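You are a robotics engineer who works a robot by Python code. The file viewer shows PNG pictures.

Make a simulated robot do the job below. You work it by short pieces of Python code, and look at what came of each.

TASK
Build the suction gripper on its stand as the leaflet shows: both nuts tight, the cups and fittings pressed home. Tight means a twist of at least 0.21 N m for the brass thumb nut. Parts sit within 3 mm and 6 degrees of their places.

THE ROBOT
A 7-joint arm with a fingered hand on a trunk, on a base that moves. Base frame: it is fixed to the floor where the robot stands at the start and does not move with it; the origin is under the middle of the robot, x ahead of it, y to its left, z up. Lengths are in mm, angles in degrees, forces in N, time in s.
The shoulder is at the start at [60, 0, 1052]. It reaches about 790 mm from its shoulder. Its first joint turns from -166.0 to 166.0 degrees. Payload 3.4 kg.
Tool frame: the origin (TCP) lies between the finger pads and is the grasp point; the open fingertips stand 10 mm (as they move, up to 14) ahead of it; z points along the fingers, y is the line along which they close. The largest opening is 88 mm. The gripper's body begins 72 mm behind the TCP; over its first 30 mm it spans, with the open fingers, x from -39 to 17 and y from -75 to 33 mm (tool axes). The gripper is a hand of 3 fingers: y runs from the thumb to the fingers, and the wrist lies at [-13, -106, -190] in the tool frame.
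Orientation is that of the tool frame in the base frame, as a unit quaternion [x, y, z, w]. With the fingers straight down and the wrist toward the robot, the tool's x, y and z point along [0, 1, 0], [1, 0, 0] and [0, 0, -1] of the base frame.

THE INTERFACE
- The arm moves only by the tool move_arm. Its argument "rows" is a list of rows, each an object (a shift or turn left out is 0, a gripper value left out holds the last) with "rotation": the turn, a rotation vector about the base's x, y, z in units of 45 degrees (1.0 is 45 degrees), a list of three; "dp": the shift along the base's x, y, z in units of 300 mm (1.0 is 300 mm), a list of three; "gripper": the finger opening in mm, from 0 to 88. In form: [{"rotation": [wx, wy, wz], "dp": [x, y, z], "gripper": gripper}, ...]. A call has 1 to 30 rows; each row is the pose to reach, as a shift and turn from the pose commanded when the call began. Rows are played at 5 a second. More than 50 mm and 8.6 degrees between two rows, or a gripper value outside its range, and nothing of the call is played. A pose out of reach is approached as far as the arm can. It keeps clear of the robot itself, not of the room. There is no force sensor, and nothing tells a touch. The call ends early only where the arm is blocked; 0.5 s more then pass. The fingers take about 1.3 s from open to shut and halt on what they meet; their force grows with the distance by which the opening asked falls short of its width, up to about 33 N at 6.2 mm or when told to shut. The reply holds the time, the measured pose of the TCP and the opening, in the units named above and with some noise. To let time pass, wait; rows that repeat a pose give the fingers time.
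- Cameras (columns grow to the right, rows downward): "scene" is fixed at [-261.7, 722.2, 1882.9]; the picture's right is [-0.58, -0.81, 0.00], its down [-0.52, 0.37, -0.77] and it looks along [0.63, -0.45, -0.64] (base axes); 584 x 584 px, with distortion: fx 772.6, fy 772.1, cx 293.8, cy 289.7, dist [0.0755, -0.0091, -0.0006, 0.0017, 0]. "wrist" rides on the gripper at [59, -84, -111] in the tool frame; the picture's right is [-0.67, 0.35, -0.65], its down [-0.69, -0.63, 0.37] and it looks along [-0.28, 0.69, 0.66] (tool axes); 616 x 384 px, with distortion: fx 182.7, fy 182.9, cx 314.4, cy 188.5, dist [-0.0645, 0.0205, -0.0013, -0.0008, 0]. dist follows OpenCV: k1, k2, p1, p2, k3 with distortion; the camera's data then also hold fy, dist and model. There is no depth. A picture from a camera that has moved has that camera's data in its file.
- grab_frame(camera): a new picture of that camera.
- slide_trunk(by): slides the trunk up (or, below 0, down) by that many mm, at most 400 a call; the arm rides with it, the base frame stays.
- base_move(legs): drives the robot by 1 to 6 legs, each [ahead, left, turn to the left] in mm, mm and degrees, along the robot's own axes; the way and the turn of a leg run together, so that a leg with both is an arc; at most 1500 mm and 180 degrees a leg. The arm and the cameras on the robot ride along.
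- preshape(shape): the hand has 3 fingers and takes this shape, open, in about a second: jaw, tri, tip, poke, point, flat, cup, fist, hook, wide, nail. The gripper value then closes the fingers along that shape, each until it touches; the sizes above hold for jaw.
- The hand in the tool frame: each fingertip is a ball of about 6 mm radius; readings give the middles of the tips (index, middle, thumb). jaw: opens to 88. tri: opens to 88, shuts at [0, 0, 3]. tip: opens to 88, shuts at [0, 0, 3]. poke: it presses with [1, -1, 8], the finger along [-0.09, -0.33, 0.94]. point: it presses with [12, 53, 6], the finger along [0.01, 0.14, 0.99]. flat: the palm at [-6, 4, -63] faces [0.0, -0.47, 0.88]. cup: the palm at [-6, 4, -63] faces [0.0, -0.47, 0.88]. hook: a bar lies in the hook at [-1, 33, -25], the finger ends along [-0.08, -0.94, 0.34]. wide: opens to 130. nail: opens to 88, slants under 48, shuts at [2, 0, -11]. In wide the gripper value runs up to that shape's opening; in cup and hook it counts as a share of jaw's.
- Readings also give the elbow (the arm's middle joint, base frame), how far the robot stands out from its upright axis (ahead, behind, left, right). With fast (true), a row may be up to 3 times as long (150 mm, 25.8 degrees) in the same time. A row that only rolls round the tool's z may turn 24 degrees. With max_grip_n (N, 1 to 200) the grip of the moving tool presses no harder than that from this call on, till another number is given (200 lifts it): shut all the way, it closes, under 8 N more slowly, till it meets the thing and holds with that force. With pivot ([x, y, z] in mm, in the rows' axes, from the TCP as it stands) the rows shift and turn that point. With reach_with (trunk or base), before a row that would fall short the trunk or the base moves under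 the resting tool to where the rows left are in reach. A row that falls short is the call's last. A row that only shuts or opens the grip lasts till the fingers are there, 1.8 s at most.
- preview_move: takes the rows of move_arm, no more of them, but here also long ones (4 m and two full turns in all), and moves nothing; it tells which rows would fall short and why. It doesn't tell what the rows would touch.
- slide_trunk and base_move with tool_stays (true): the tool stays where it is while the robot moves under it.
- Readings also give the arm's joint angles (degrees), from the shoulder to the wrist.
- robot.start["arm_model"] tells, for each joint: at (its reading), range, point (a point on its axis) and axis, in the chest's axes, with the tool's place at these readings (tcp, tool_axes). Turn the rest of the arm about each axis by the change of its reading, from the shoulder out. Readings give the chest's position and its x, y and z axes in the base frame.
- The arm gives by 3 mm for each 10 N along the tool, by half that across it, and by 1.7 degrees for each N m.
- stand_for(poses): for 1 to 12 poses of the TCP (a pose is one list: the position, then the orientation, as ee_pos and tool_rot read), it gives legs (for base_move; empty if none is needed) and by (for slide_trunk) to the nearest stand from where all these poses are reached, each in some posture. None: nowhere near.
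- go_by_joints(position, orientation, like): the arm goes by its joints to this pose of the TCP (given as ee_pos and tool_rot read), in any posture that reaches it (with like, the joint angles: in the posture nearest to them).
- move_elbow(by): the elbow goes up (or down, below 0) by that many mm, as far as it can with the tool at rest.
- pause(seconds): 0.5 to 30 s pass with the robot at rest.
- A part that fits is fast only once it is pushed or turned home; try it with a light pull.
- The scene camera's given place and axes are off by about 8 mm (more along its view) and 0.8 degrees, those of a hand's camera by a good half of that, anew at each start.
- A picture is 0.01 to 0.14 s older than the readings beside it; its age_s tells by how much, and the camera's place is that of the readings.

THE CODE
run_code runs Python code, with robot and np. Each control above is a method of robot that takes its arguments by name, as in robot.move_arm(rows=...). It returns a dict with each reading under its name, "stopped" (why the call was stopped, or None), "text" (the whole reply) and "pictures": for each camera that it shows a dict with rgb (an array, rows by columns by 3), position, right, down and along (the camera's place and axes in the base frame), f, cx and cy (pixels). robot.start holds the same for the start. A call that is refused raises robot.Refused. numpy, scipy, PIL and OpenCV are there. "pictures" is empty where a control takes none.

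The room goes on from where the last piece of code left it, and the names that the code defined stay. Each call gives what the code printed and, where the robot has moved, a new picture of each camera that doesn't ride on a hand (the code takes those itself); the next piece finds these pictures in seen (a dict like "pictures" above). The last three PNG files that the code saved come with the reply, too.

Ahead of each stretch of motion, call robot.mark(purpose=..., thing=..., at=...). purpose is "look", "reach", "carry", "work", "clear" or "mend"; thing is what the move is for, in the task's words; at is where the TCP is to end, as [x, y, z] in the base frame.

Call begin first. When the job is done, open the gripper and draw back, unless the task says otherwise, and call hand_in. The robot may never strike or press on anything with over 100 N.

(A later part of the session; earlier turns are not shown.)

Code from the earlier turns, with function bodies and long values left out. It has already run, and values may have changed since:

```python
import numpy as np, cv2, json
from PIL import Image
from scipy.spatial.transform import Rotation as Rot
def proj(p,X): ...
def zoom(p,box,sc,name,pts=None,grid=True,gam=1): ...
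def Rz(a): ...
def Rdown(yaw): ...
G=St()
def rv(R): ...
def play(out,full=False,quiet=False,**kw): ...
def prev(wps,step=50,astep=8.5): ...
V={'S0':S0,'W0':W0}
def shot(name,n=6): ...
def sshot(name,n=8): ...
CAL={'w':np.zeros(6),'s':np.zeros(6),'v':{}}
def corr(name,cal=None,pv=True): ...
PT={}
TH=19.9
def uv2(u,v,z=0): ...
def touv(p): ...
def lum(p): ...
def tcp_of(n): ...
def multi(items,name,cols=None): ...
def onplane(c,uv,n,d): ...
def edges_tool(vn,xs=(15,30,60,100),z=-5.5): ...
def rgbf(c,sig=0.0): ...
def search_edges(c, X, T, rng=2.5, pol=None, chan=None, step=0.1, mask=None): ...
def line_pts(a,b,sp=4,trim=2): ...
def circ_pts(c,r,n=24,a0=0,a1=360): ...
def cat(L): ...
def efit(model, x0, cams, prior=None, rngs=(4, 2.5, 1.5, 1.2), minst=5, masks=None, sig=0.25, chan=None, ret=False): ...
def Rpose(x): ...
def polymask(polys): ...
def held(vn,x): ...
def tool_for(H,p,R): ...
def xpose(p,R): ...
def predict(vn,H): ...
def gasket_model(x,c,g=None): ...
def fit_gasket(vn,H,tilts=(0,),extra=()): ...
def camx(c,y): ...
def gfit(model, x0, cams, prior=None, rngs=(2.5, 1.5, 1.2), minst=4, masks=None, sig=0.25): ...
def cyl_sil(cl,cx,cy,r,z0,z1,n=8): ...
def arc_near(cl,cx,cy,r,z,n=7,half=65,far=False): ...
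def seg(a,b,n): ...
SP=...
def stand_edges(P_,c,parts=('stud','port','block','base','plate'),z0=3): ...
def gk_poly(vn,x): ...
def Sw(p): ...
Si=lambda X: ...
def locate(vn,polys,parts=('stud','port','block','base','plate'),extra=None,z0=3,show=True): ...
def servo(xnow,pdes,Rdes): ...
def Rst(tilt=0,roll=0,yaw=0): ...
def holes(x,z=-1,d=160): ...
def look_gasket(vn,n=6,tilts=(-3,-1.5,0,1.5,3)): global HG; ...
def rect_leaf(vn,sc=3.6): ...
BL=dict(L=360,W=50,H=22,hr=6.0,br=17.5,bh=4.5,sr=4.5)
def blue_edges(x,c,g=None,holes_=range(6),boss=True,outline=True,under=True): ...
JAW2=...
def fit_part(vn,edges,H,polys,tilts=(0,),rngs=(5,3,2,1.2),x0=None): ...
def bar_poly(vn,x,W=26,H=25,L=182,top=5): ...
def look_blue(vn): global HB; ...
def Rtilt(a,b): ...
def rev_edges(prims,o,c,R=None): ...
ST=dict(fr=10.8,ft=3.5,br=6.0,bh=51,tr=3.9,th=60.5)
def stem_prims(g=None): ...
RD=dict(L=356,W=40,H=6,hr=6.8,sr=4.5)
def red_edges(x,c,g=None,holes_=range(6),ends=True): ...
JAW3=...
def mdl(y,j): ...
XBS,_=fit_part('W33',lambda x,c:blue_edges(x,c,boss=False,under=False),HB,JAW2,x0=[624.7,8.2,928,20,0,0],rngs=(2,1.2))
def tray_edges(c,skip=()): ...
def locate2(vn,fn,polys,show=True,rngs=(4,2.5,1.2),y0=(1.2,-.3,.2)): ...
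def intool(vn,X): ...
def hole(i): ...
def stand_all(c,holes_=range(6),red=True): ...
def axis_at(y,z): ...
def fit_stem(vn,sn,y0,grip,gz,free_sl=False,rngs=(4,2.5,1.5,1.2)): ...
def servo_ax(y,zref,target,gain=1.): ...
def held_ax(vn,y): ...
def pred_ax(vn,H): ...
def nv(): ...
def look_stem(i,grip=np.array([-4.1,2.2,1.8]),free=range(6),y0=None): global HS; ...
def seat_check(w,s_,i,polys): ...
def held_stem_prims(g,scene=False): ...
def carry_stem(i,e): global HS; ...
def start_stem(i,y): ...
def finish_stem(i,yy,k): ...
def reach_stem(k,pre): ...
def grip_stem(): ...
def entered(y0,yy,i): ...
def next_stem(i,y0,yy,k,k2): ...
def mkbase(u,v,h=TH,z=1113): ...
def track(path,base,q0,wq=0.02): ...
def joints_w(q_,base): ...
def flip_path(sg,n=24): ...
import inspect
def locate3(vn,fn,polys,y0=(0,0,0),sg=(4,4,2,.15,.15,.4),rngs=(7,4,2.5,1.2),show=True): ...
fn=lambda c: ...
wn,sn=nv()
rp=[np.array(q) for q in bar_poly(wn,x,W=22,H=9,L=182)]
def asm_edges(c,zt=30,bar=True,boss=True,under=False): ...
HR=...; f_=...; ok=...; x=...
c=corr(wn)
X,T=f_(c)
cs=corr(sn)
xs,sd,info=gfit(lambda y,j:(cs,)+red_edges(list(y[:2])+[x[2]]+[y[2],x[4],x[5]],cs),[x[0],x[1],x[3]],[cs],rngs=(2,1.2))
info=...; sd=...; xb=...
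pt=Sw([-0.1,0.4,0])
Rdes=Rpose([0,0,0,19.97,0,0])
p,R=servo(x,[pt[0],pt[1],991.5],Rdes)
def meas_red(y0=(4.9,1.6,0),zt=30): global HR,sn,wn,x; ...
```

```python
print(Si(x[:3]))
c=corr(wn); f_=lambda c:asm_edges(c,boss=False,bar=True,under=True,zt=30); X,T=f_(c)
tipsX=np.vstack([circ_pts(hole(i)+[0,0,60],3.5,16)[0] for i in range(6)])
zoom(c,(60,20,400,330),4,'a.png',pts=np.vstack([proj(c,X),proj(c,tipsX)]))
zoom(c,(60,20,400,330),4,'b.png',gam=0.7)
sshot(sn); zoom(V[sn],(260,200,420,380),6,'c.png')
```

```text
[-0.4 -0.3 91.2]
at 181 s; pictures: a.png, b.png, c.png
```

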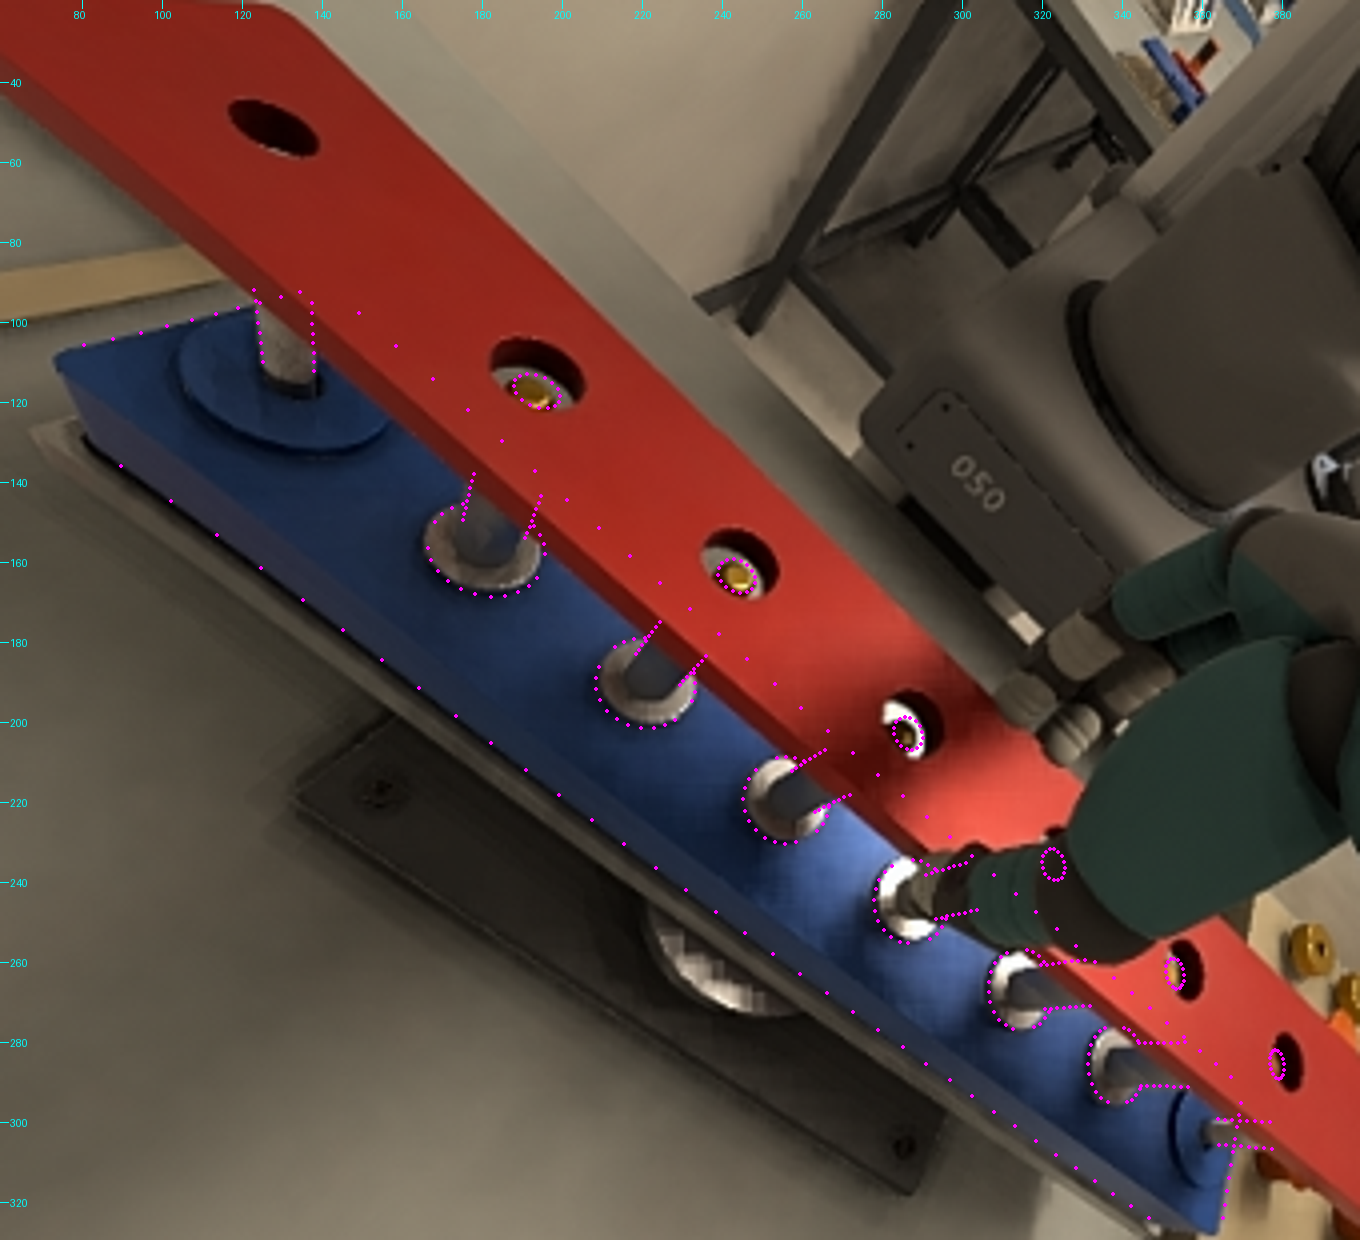

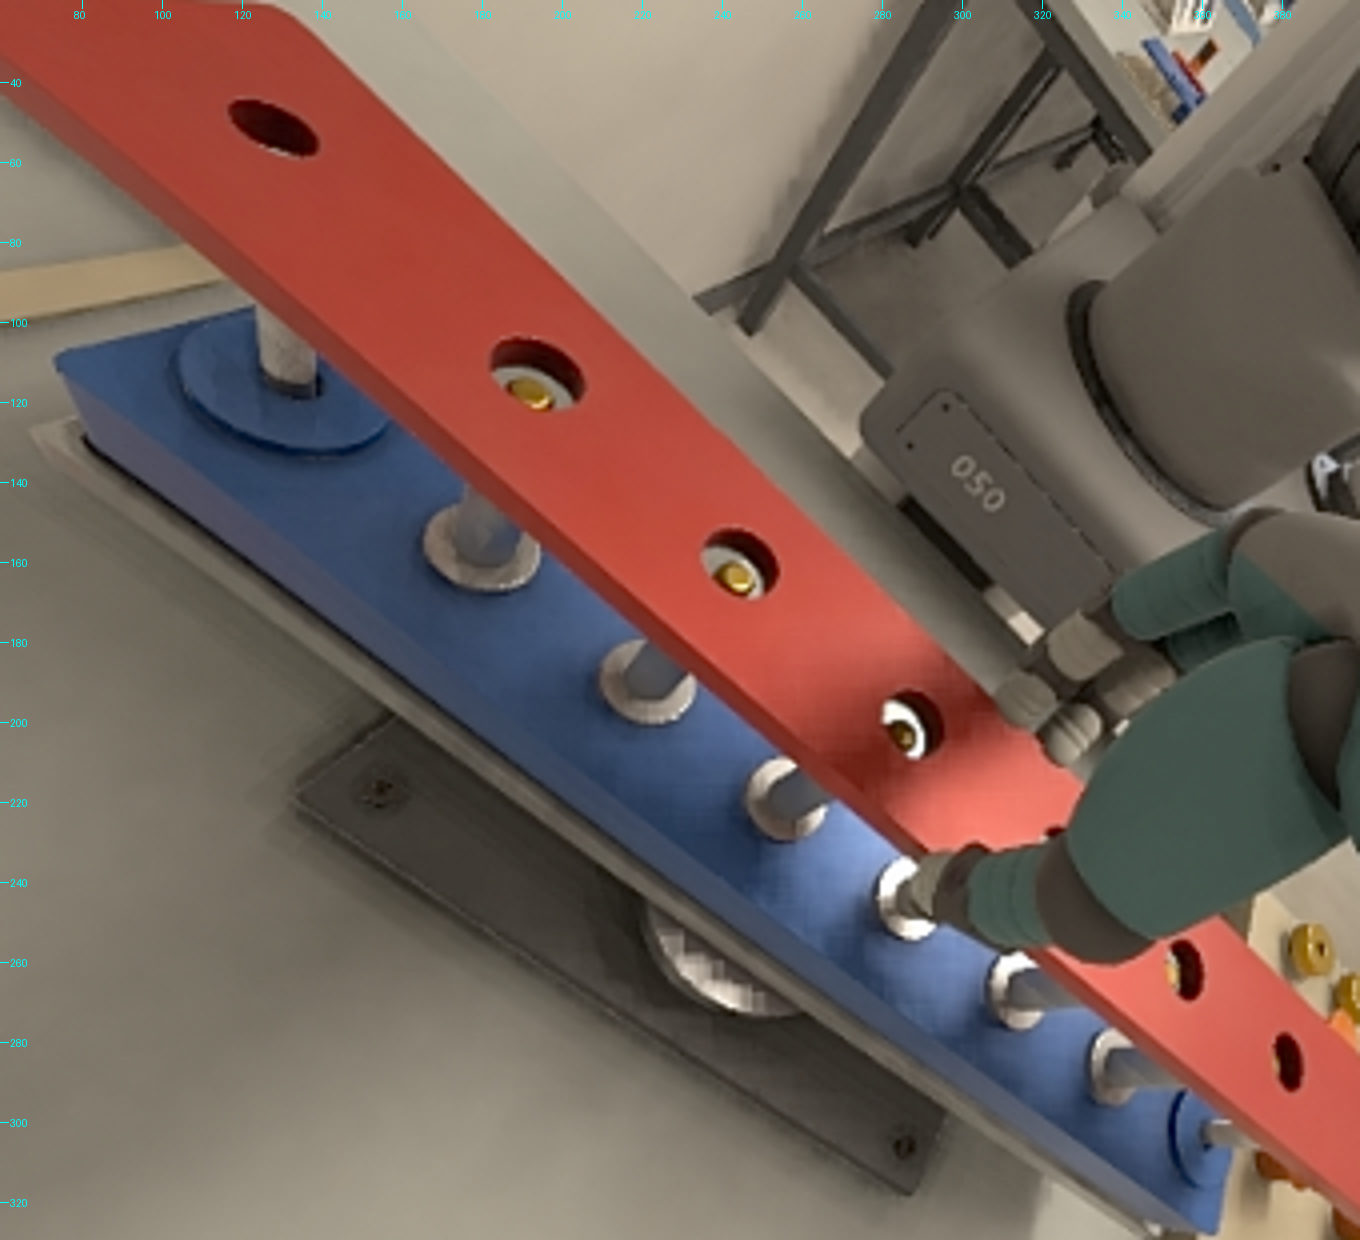

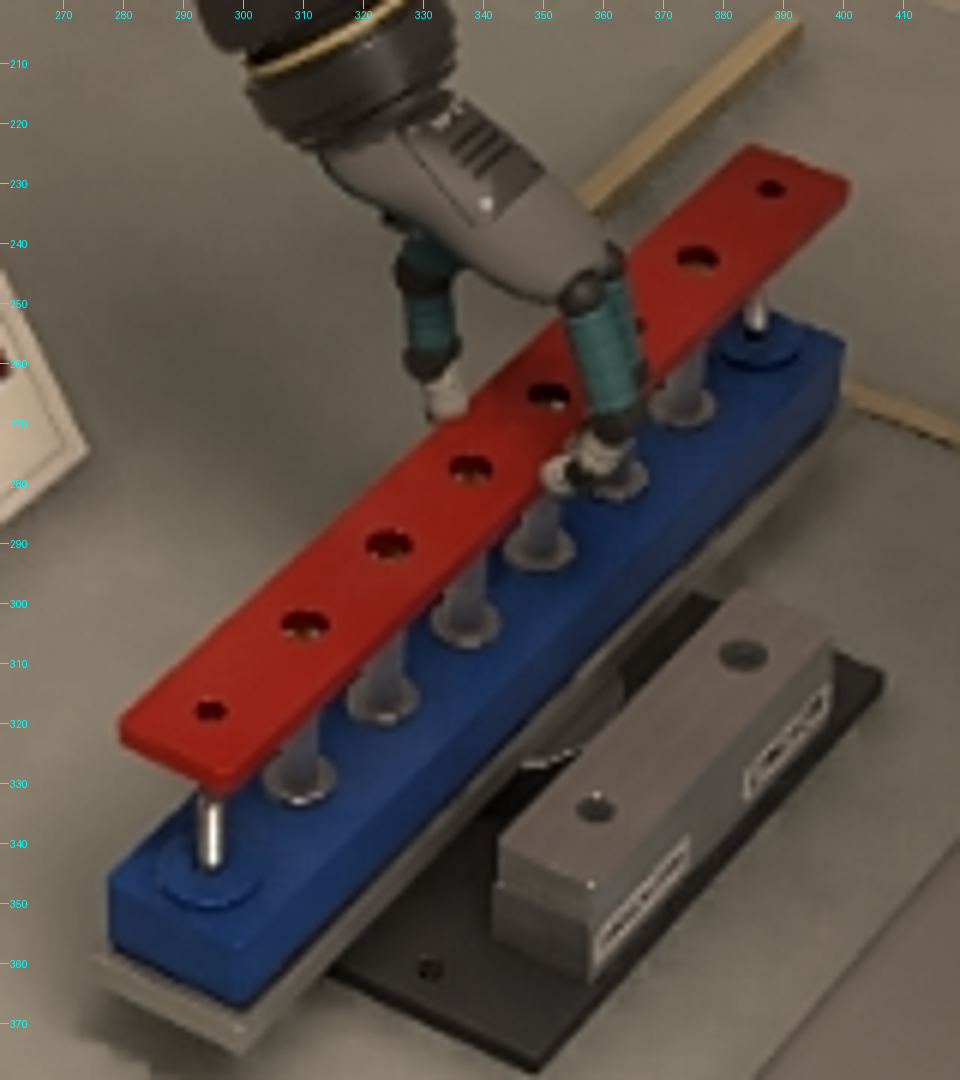

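```python
def meas_red(y0=(4.6,1.5,0),zt=30):
    global wn,sn,x,HR
    wn,sn=nv(); shot(wn); print(wn)
    CAL['v'][wn]=np.array(list(y0)+[0,0,0.])
    x,HR=fit_part(wn,lambda y,c:red_edges(y,c),HR,JAW2)
    rp=[np.array(q) for q in bar_poly(wn,x,W=22,H=9,L=182)]
    def f_(c):
        E=[asm_edges(c,boss=False,bar=True,under=True,zt=zt)]
        return cat(E)
    y=locate3(wn,f_,list(JAW2)+rp,y0=y0,sg=(2,2,1.2,.1,.1,.2),rngs=(3,2,1.2)); ok=gfit.ok[0]
    x,HR=fit_part(wn,lambda y,c:red_edges(y,c),HR,JAW2)
    print('in stand',Si(x[:3]))
    c=corr(wn); X,T=f_(c)
    tipsX=np.vstack([circ_pts(hole(i)+[0,0,60],3.5,16)[0] for i in range(6)])
    zoom(c,(40,20,440,340),3,'a.png',pts=np.vstack([proj(c,X[ok]),proj(c,tipsX)]),gam=.8)
pt=Sw([-0.2,0.2,0]); Rdes=Rpose([0,0,0,19.9,0,0])
p,R=servo(x,[pt[0],pt[1],982],Rdes); print(p-G.p,rv(R@G.R.T))
play([(p+[0,0,7],R,0),(p+[0,0,4.5],R,0),(p+[0,0,2],R,0),(p,R,0)])
meas_red()
```

```text
[  0.    0.6 -10.2] [-0.2  0.2  0.2]
t 181.6 pos [623.8   9.5 986.2] err [0.8 1.7 0.2] rerr [-0.0, -0.15, 0.19] w 31.6 stop None
W68
part [625.45   7.53 983.32  20.3    0.29  -1.23] [0.05 0.09 0.05 0.03 0.16 0.03] [(119, 0.17)] [-0.41  2.58  2.43] [   1.06    1.55 -179.85]
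loc W68 [ 5.01  1.24 -1.56 -0.09  0.02 -0.15] [0.31 0.34 0.18 0.07 0.09 0.04] [(67, 0.23)] tcp-cmd [ 5.4   0.04 -1.84] [-0.18 -0.17  0.16]
part [625.87   7.36 981.75  20.16   0.34  -1.31] [0.05 0.09 0.05 0.03 0.16 0.03] [(119, 0.17)] [-0.42  2.58  2.43] [   1.05    1.55 -179.84]
in stand [ 0.9 -0.7 80.7]
at 182 s; pictures: scene, a.png
```

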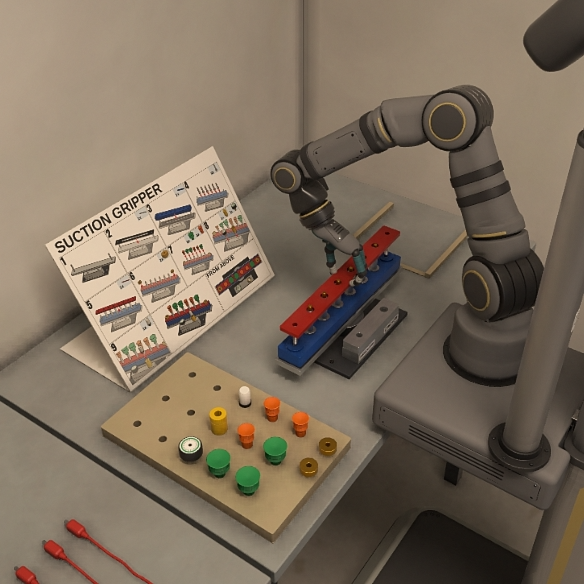

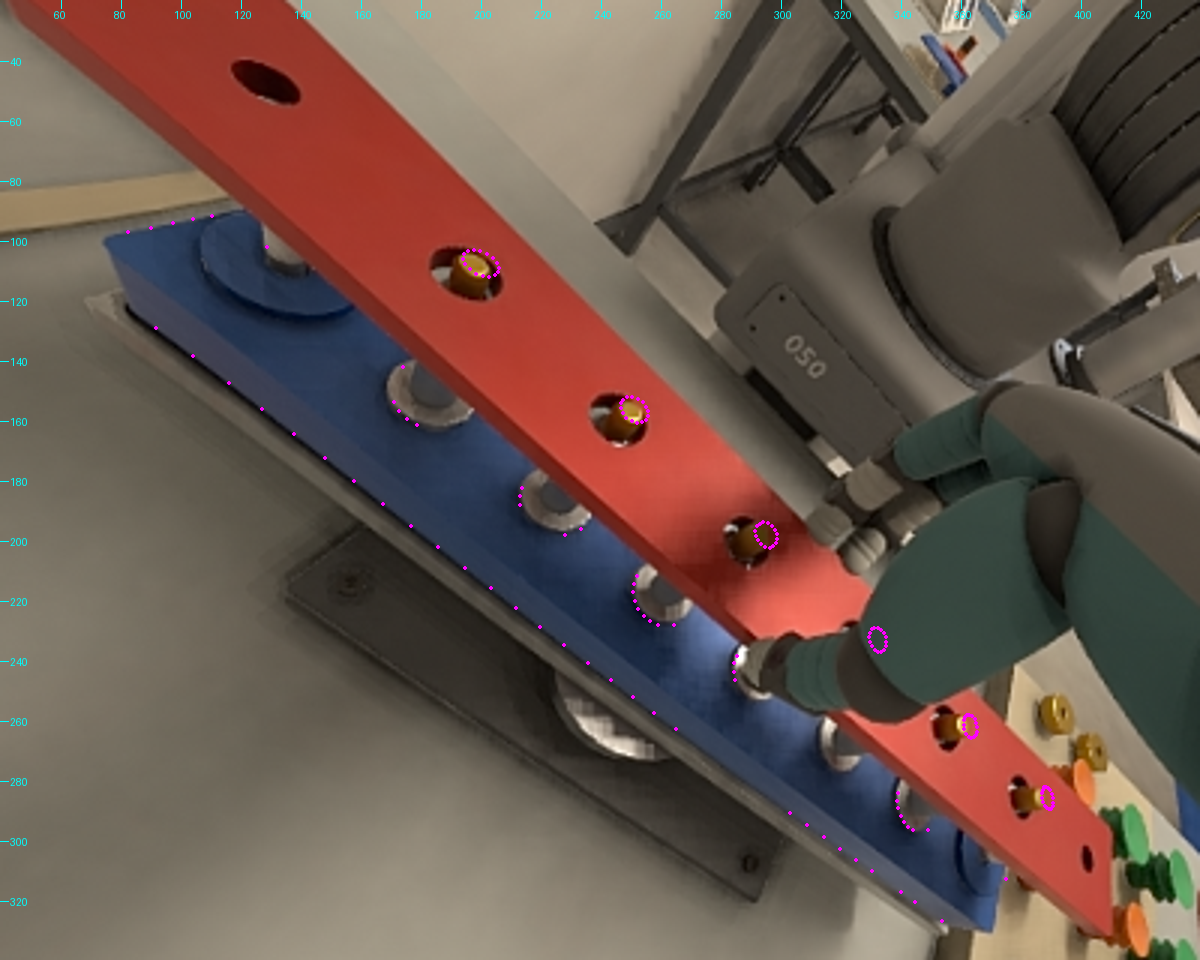

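```python
c=corr(wn)
multi([(c,(175,90,220,130),12),(c,(225,140,270,180),12),(c,(270,180,315,220),12),(c,(340,243,385,283),12),(c,(360,265,405,305),12)],'a.png',3) if False else None
ims=[]
for box in [(175,90,220,130),(225,140,270,180),(270,180,315,220),(340,243,385,283),(360,265,405,305)]:
    zoom(c,box,10,'t.png',gam=.6); ims.append(Image.open('t.png').copy())
W=Image.new('RGB',(1350,800))
for i,im in enumerate(ims): W.paste(im,((i%3)*450,(i//3)*400))
W.save('a.png')
sshot(sn); zoom(V[sn],(260,200,420,380),6,'c.png')
```

```text
at 182 s; pictures: t.png, a.png, c.png
```

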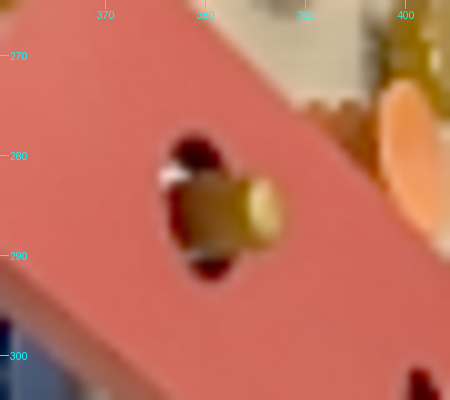

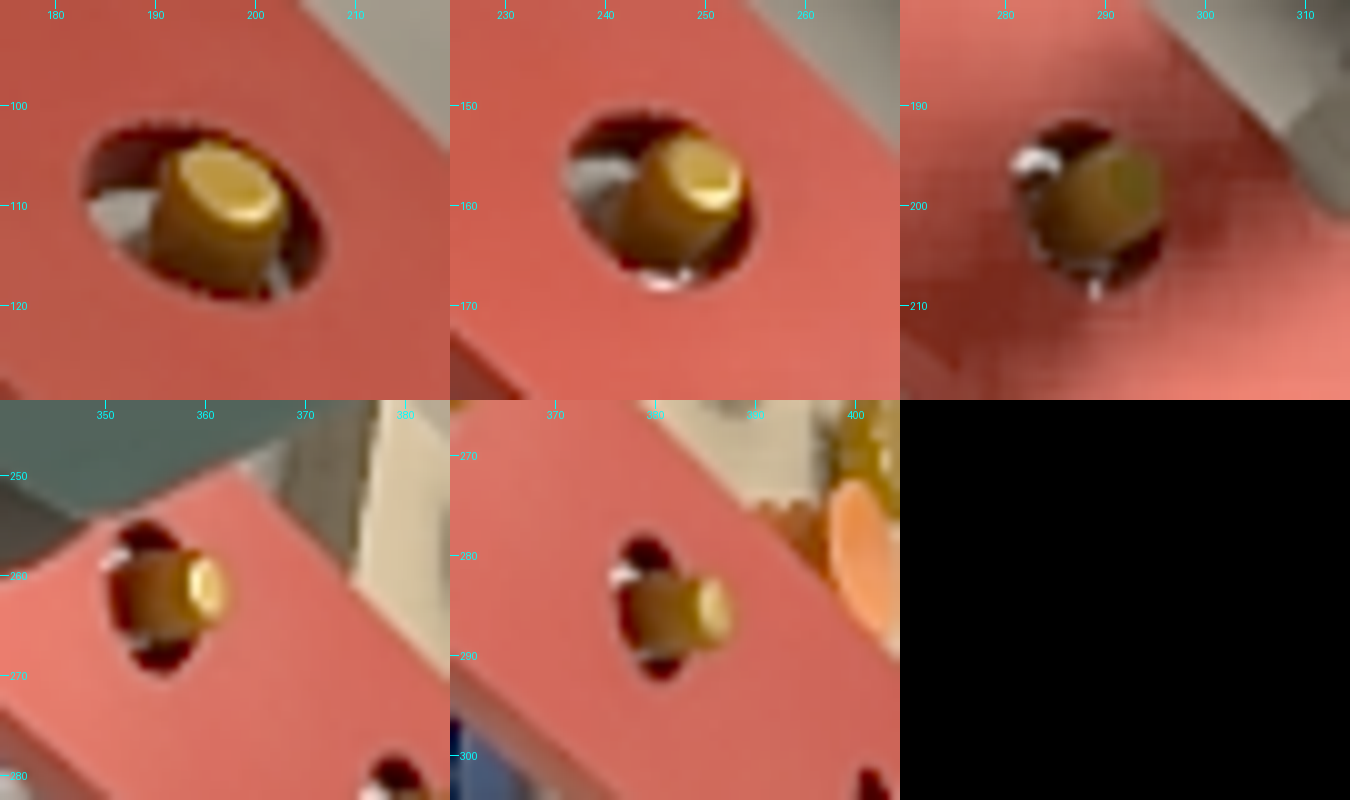

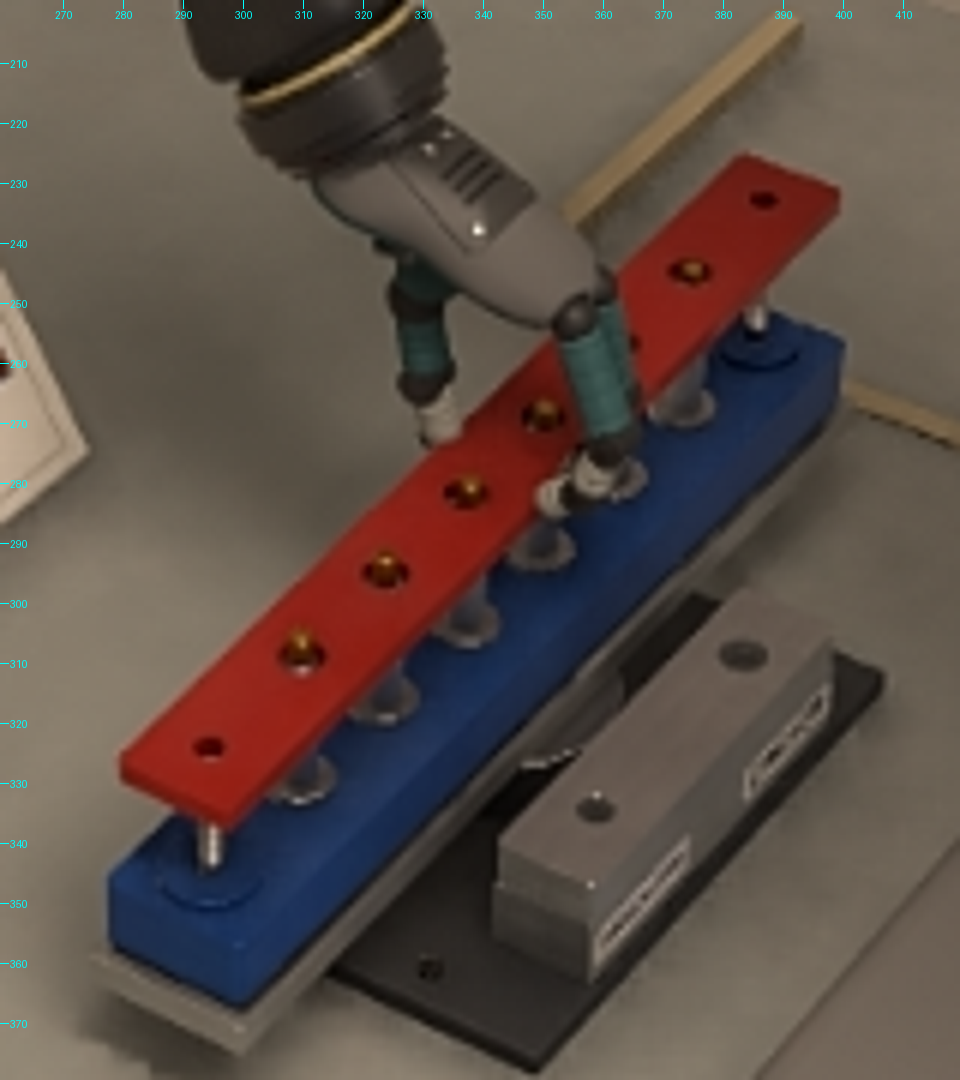

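```python
pt=Sw([-0.4,0.5,0]); Rdes=Rpose([0,0,0,19.88,0,0])
p,R=servo(x,[pt[0],pt[1],975],Rdes); print(p-G.p,rv(R@G.R.T))
R1=Rz(-0.28)@G.R
Rm=Rot.from_rotvec(0.5*Rot.from_matrix(R@R1.T).as_rotvec()).as_matrix()@R1
p1=np.array([p[0],p[1],G.p[2]+0.5])
play([(p1,R1,0),(p1,R1,0),(p+[0,0,4],Rm,0),(p+[0,0,2],R,0),(p,R,0)])
meas_red(zt=22)
```

```text
[-1.6  0.6 -6.7] [ 1.3  0.1 -0.3]
t 183.0 pos [621.7   8.6 979.3] err [ 0.3  0.2 -0. ] rerr [0.18, -0.1, 0.05] w 31.5 stop None
W69
part [624.24   9.3  976.8   19.89   0.14   1.53] [0.05 0.09 0.06 0.03 0.19 0.03] [(118, 0.2)] [-0.24  2.47  2.48] [   1.52   -0.38 -179.76]
loc W69 [ 3.55  0.3  -3.88 -0.07  0.06 -0.13] [0.3  0.3  0.17 0.07 0.09 0.04] [(66, 0.16)] tcp-cmd [ 4.07  0.33 -3.8 ] [ 0.09 -0.15 -0.06]
part [623.13   8.16 972.98  19.75   0.24   1.5 ] [0.05 0.09 0.06 0.03 0.19 0.03] [(118, 0.17)] [-0.2   2.48  2.5 ] [   1.56   -0.39 -179.77]
in stand [-1.4  1.  72. ]
at 183 s; pictures: scene, a.png
```

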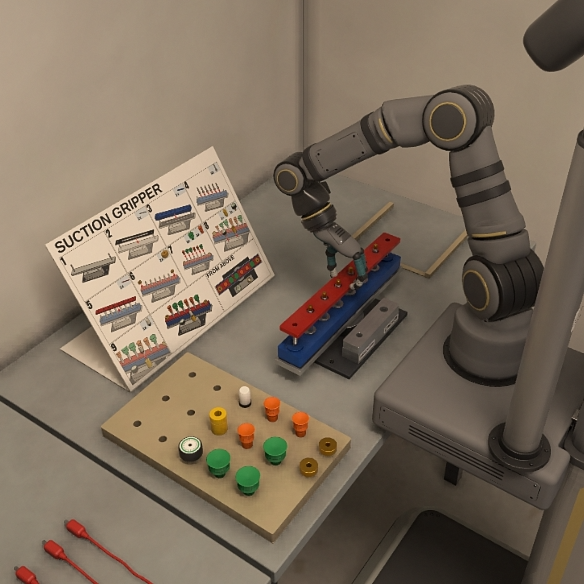

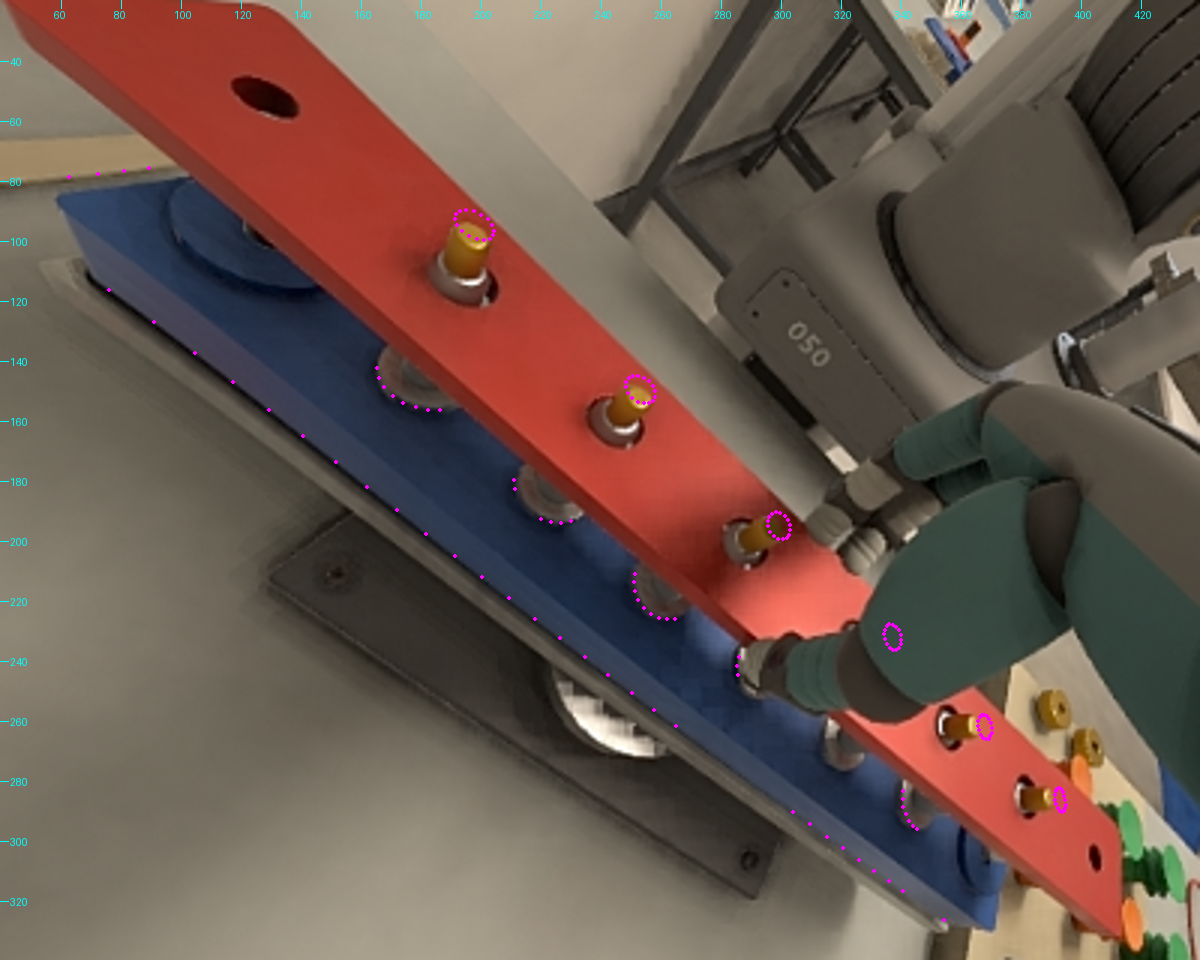

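```python
x[:3]=Sw([-0.6,1.1,75.3]); x[3]=19.82
pt=Sw([-0.1,0.2,0]); Rdes=Rpose([0,0,0,19.95,0,0])
p,R=servo(x,[pt[0],pt[1],963.5],Rdes); print(p-G.p,rv(R@G.R.T))
play([(p+[0,0,10],R,0),(p+[0,0,7],R,0),(p+[0,0,4.5],R,0),(p+[0,0,2],R,0),(p,R,0)])
def meas_red2():
    global wn,sn,x,HR
    wn,sn=nv(); shot(wn); print(wn)
    CAL['v'][wn]=np.array([4.6,1.5,0,0,0,0.])
    x,HR=fit_part(wn,lambda y,c:red_edges(y,c,holes_=[]),HR,JAW2)
    print('in stand',Si(x[:3]))
    c=corr(wn)
    zoom(c,(20,0,440,340),3,'a.png',gam=.8)
    sshot(sn); zoom(V[sn],(260,200,420,380),5,'c.png')
meas_red2()
```

```text
[  0.7  -0.6 -12.8] [-1.3 -0.7  0.1]
t 184.3 pos [623.2   8.  966.9] err [1.  0.2 0.4] rerr [0.21, -0.41, 0.07] w 31.4 stop None
W70
part [621.96   8.13 962.8   20.11  -0.73  -0.58] [0.07 0.26 0.09 0.05 0.18 0.06] [(84, 0.1)] [-0.97  2.39  2.31] [   0.87    0.56 -179.58]
in stand [-2.6  1.4 61.8]
at 184 s; pictures: scene, a.png, c.png
```

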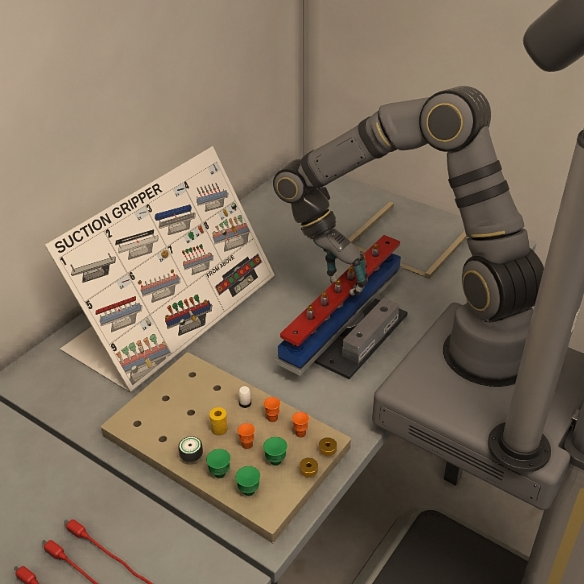

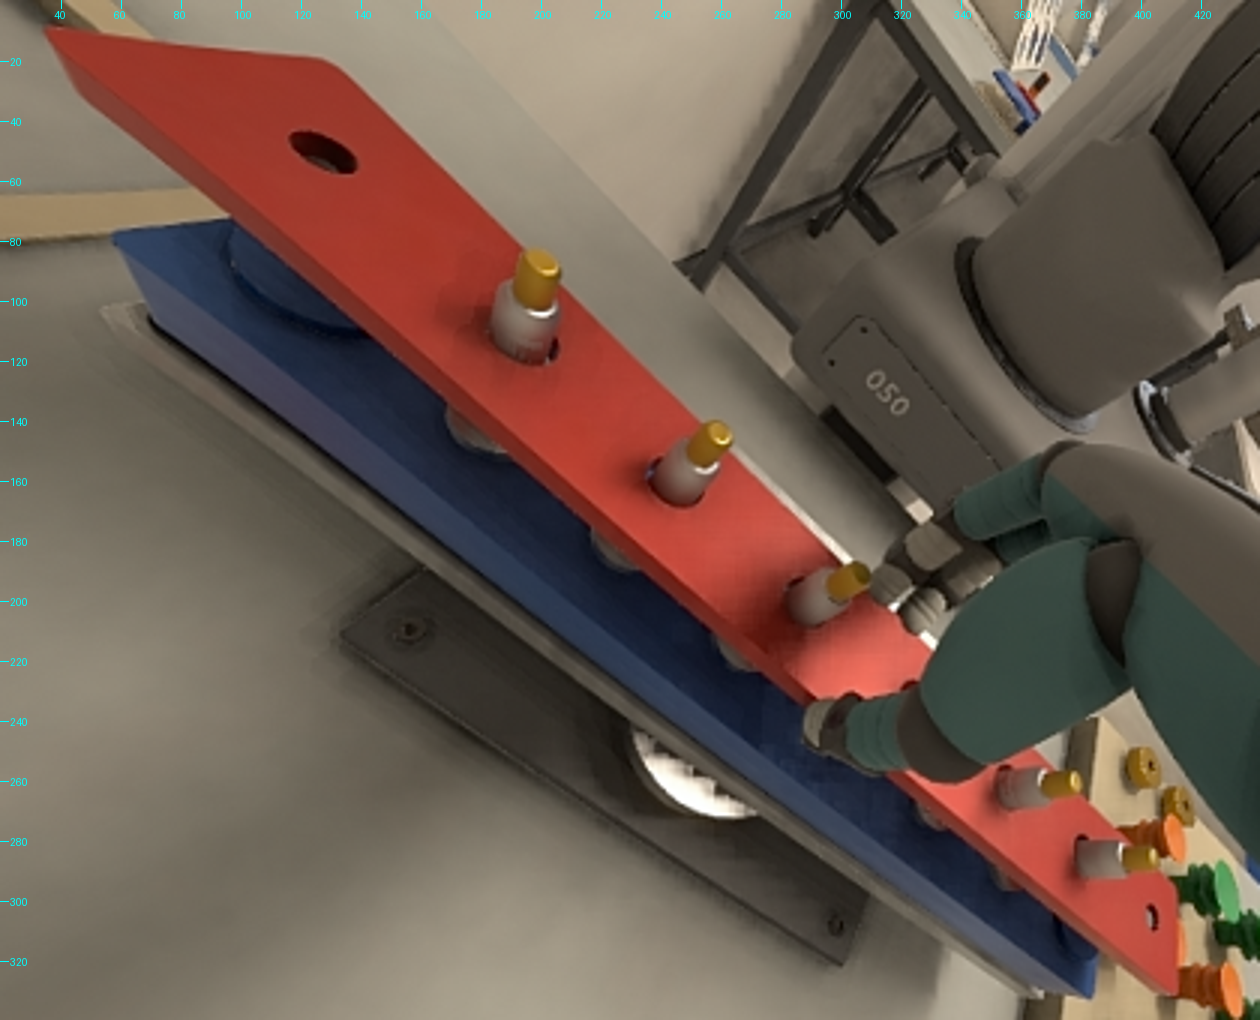

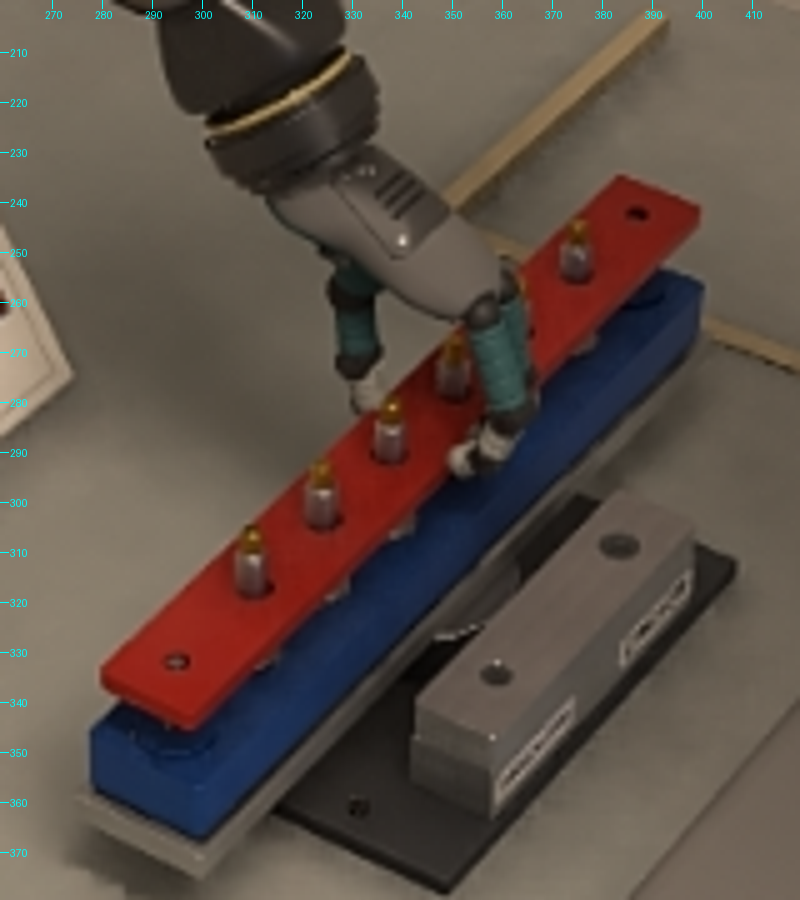

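```python
p=G.p+Rz(20)@np.array([0.4,-0.3,-7]); R=G.R
play([(p+[0,0,4.5],R,0),(p+[0,0,2],R,0),(p,R,0)])
meas_red2()
```

```text
t 185.4 pos [623.4   7.1 959. ] err [ 0.7 -0.6 -0.5] rerr [0.21, -0.41, 0.07] w 14.8 stop None
W71
part [627.08   1.37 954.15  17.99  -0.15   1.1 ] [0.13 0.73 0.27 0.13 0.53 0.2 ] [(35, 0.53)] [6.14 1.46 3.52] [ -1.84   1.88 178.22]
in stand [-0.1 -6.7 53.1]
at 186 s; pictures: scene, a.png, c.png
```

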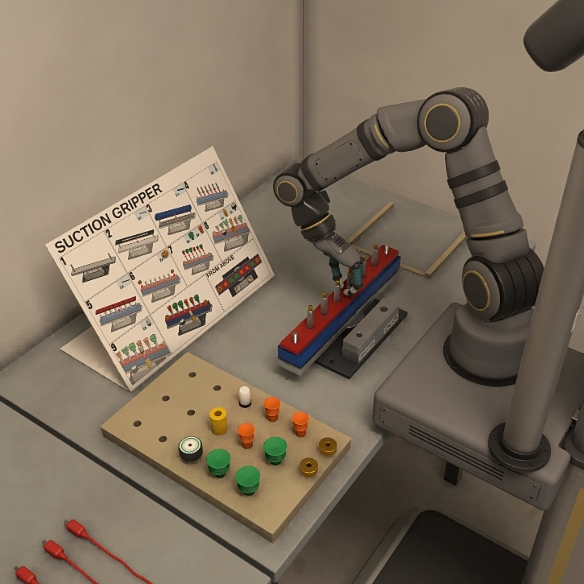

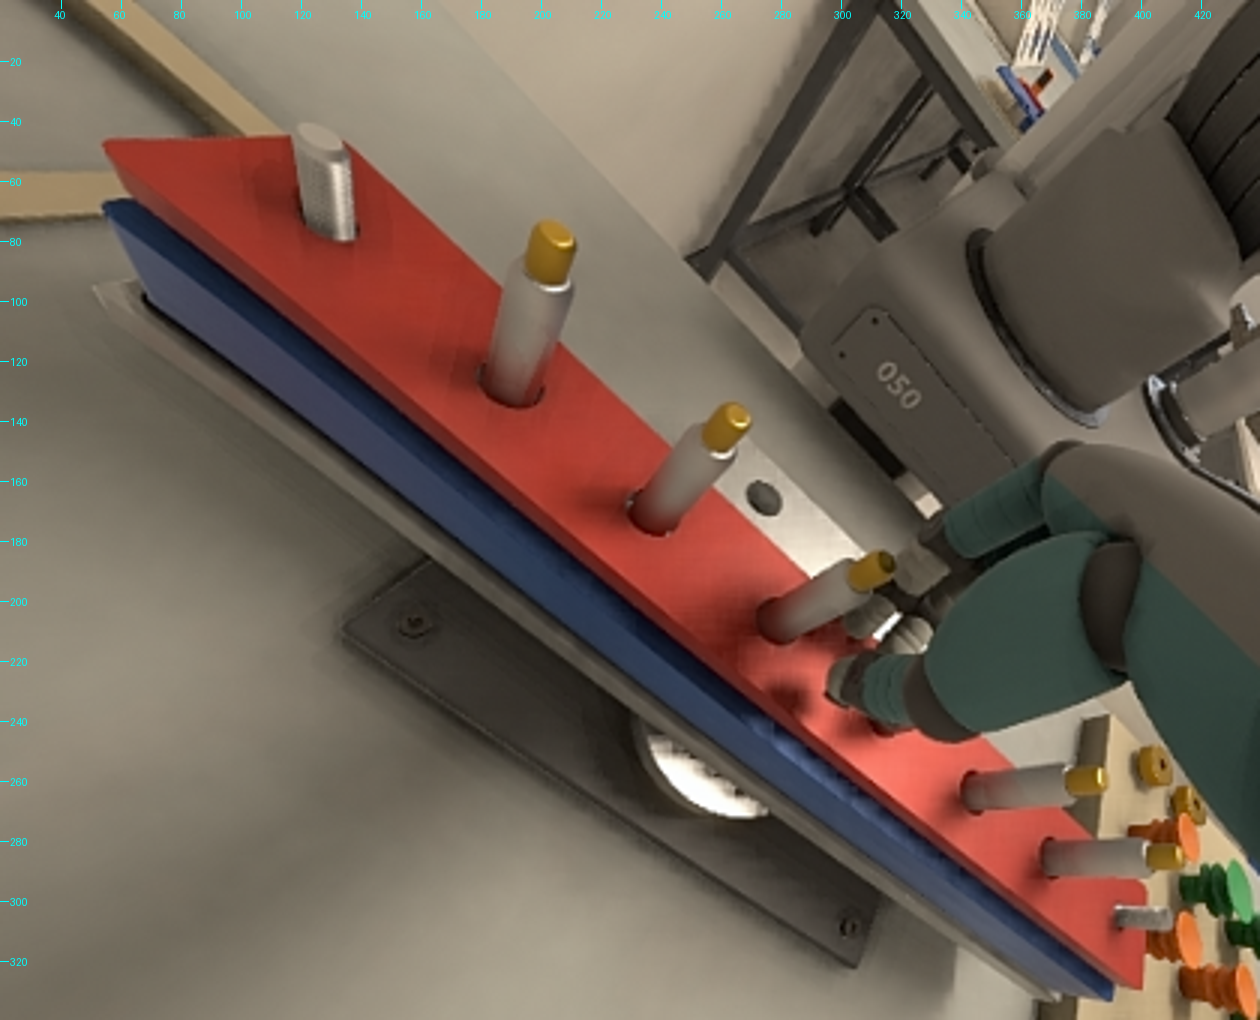

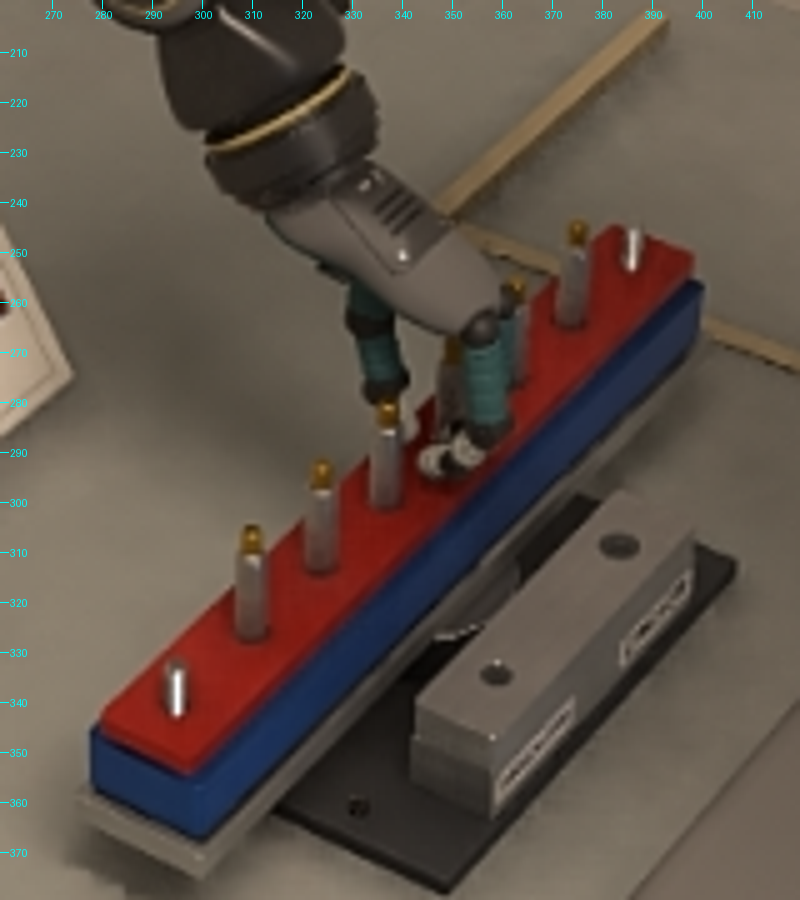

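```python
XRS=np.array([XBS[0],XBS[1],940.8,19.95,0,0])
def up_edges(c,idx=range(6),studs=(160,-160),z0=16):
    E=[]
    for i in idx:
        E.append(rev_edges([('cyl',ST['br'],z0,46,8),('cyl',ST['tr'],54,58,2),('far',ST['tr']-.5,ST['th']-.3,50,5)],hole(i),c))
    for sy in studs:
        E.append(rev_edges([('cyl',3.72,43,56,6)],Sw([0,sy,0]),c))
    return cat(E)
f_=lambda c:cat([up_edges(c,[0,1,3,4,5]),blue_edges(XBS,c,holes_=[],boss=False)])
y=locate3(wn,f_,JAW3,y0=(4.6,1.5,0),sg=(2,2,1.2,.1,.1,.2),rngs=(4,2,1.2)); ok=gfit.ok[0]
c=corr(wn); X,T=f_(c)
xr,sd,info=gfit(lambda y,j:(c,)+red_edges(y,c,holes_=[0,1,3,4,5]),XRS,[c],masks=[polymask(JAW3)],rngs=(4,2.5,1.2),prior=lambda y:(y-XRS)/np.array([2,2,4,1,1,1]))
print(xr,sd,info,Si(xr[:3]))
X2,T=red_edges(xr,c,holes_=[0,1,3,4,5])
zoom(c,(20,0,440,340),3,'a.png',gam=.8,pts=np.vstack([proj(c,X[ok]),proj(c,X2[gfit.ok[0]])]))
cs=corr(sn)
xs,sd,info=gfit(lambda y,j:(cs,)+red_edges([xr[0],xr[1],y[0],xr[3],0,y[1]],cs,holes_=[]),[940.8,0],[cs],rngs=(2,1.2)); print(xs,sd,info)
```

```text
loc W71 [ 4.59  1.33  1.62  0.06 -0.32 -0.19] [0.12 0.1  0.11 0.04 0.05 0.02] [(171, 0.2)] tcp-cmd [ 4.35  0.22 -0.68] [ 0.37 -0.77 -0.17]
[624.9   8.4 941.   20.1   0.4  -0. ] [0.1 0.1 0.1 0.  0.2 0. ] [(111, 0.12)] [ 0.3  0.6 40. ]
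[939.8  -0.2] [0.1 0. ] [(95, 0.2)]
at 186 s; pictures: a.png
```

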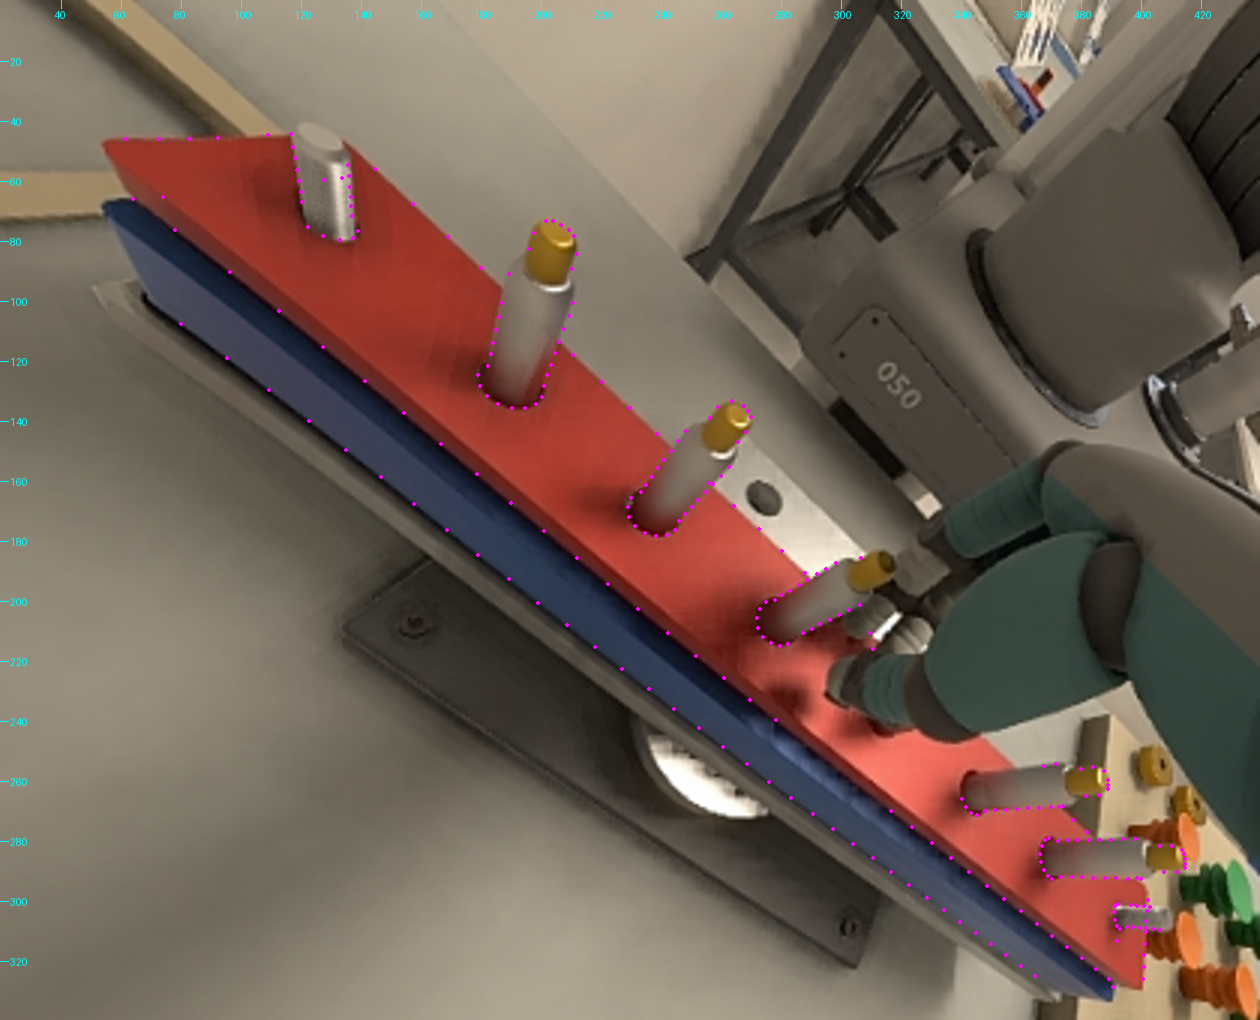

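```python
XRS=np.array([624.85,8.3,940.9,20.05,0.1,0.]); XR=None
print(PT.keys())
nB=np.array(PT['nutB']); nA=np.array(PT['nutA']); print(nB,nA,touv(nB),touv(nA))
SL=Sw([0,160,0]); SR=Sw([0,-160,0])
def Y(a): return Rdown(TH+a)
OFF=np.array([4.3,0.8,-0.5])
wp=[(G.p+[0,0,55],G.R,42),(uv2(500,-30,1020)-OFF,Y(150),42),(nB*[1,1,0]+[0,0,950]-OFF,Y(135),42),(nB*[1,1,0]+[0,0,888]-OFF,Y(135),42),(nB*[1,1,0]+[0,0,960]-OFF,Y(125),42),
    (SL*[1,1,0]+[0,0,1000]-OFF,Y(60),42),(SL*[1,1,0]+[0,0,957]-OFF,Y(60),42),(SL*[1,1,0]+[0,0,957]-OFF,Y(-60),42)]
prev(wp)
```

```text
dict_keys(['r0', 'r1', 'r2', 'r3', 'r4', 'r5', 'r6', 'r7', 'b0', 'b1', 'b2', 'b3', 'b4', 'b5', 'b6', 'b7', 'pG', 'pE', 'scrL', 'stLb', 'stLt', 'stRb', 'stRt', 'leafBR', 'plFL', 'plFR', 'nutA', 'nutB', 'gauge', 'yel', 'trFL', 'trBL', 'g1', 'g2', 'g3', 'o1', 'o2', 'o3', 's1', 's2', 's3', 's4', 's5', 's6', 'wh', 'tabR', 'trFR', 'trBR', 'leafTR', 'leafTL', 'gk7', 'gk0', 'gs0', 'gs7'])
[383.3 223.7 888.9] [367.4 272.7 889.2] [436.5  79.9 888.9] [438.3 131.4 889.2]
would fall short: row 21, 22, 23, 24, 25, 26, 27, 28, 29, 30 (row 21: joint 4 at its end (1 is at the shoulder); short by 1.0 mm and 8.0 degrees; another posture of the arm reaches the last pose; with reach_with the robot looks for a place from which the rows are in reach)
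fingertips at the last pose, as now bent (base frame): [[578.0, 154.0, 953.0], [569.0, 144.0, 954.0], [561.0, 162.0, 955.0]]
at 186 s; pictures: scene
```

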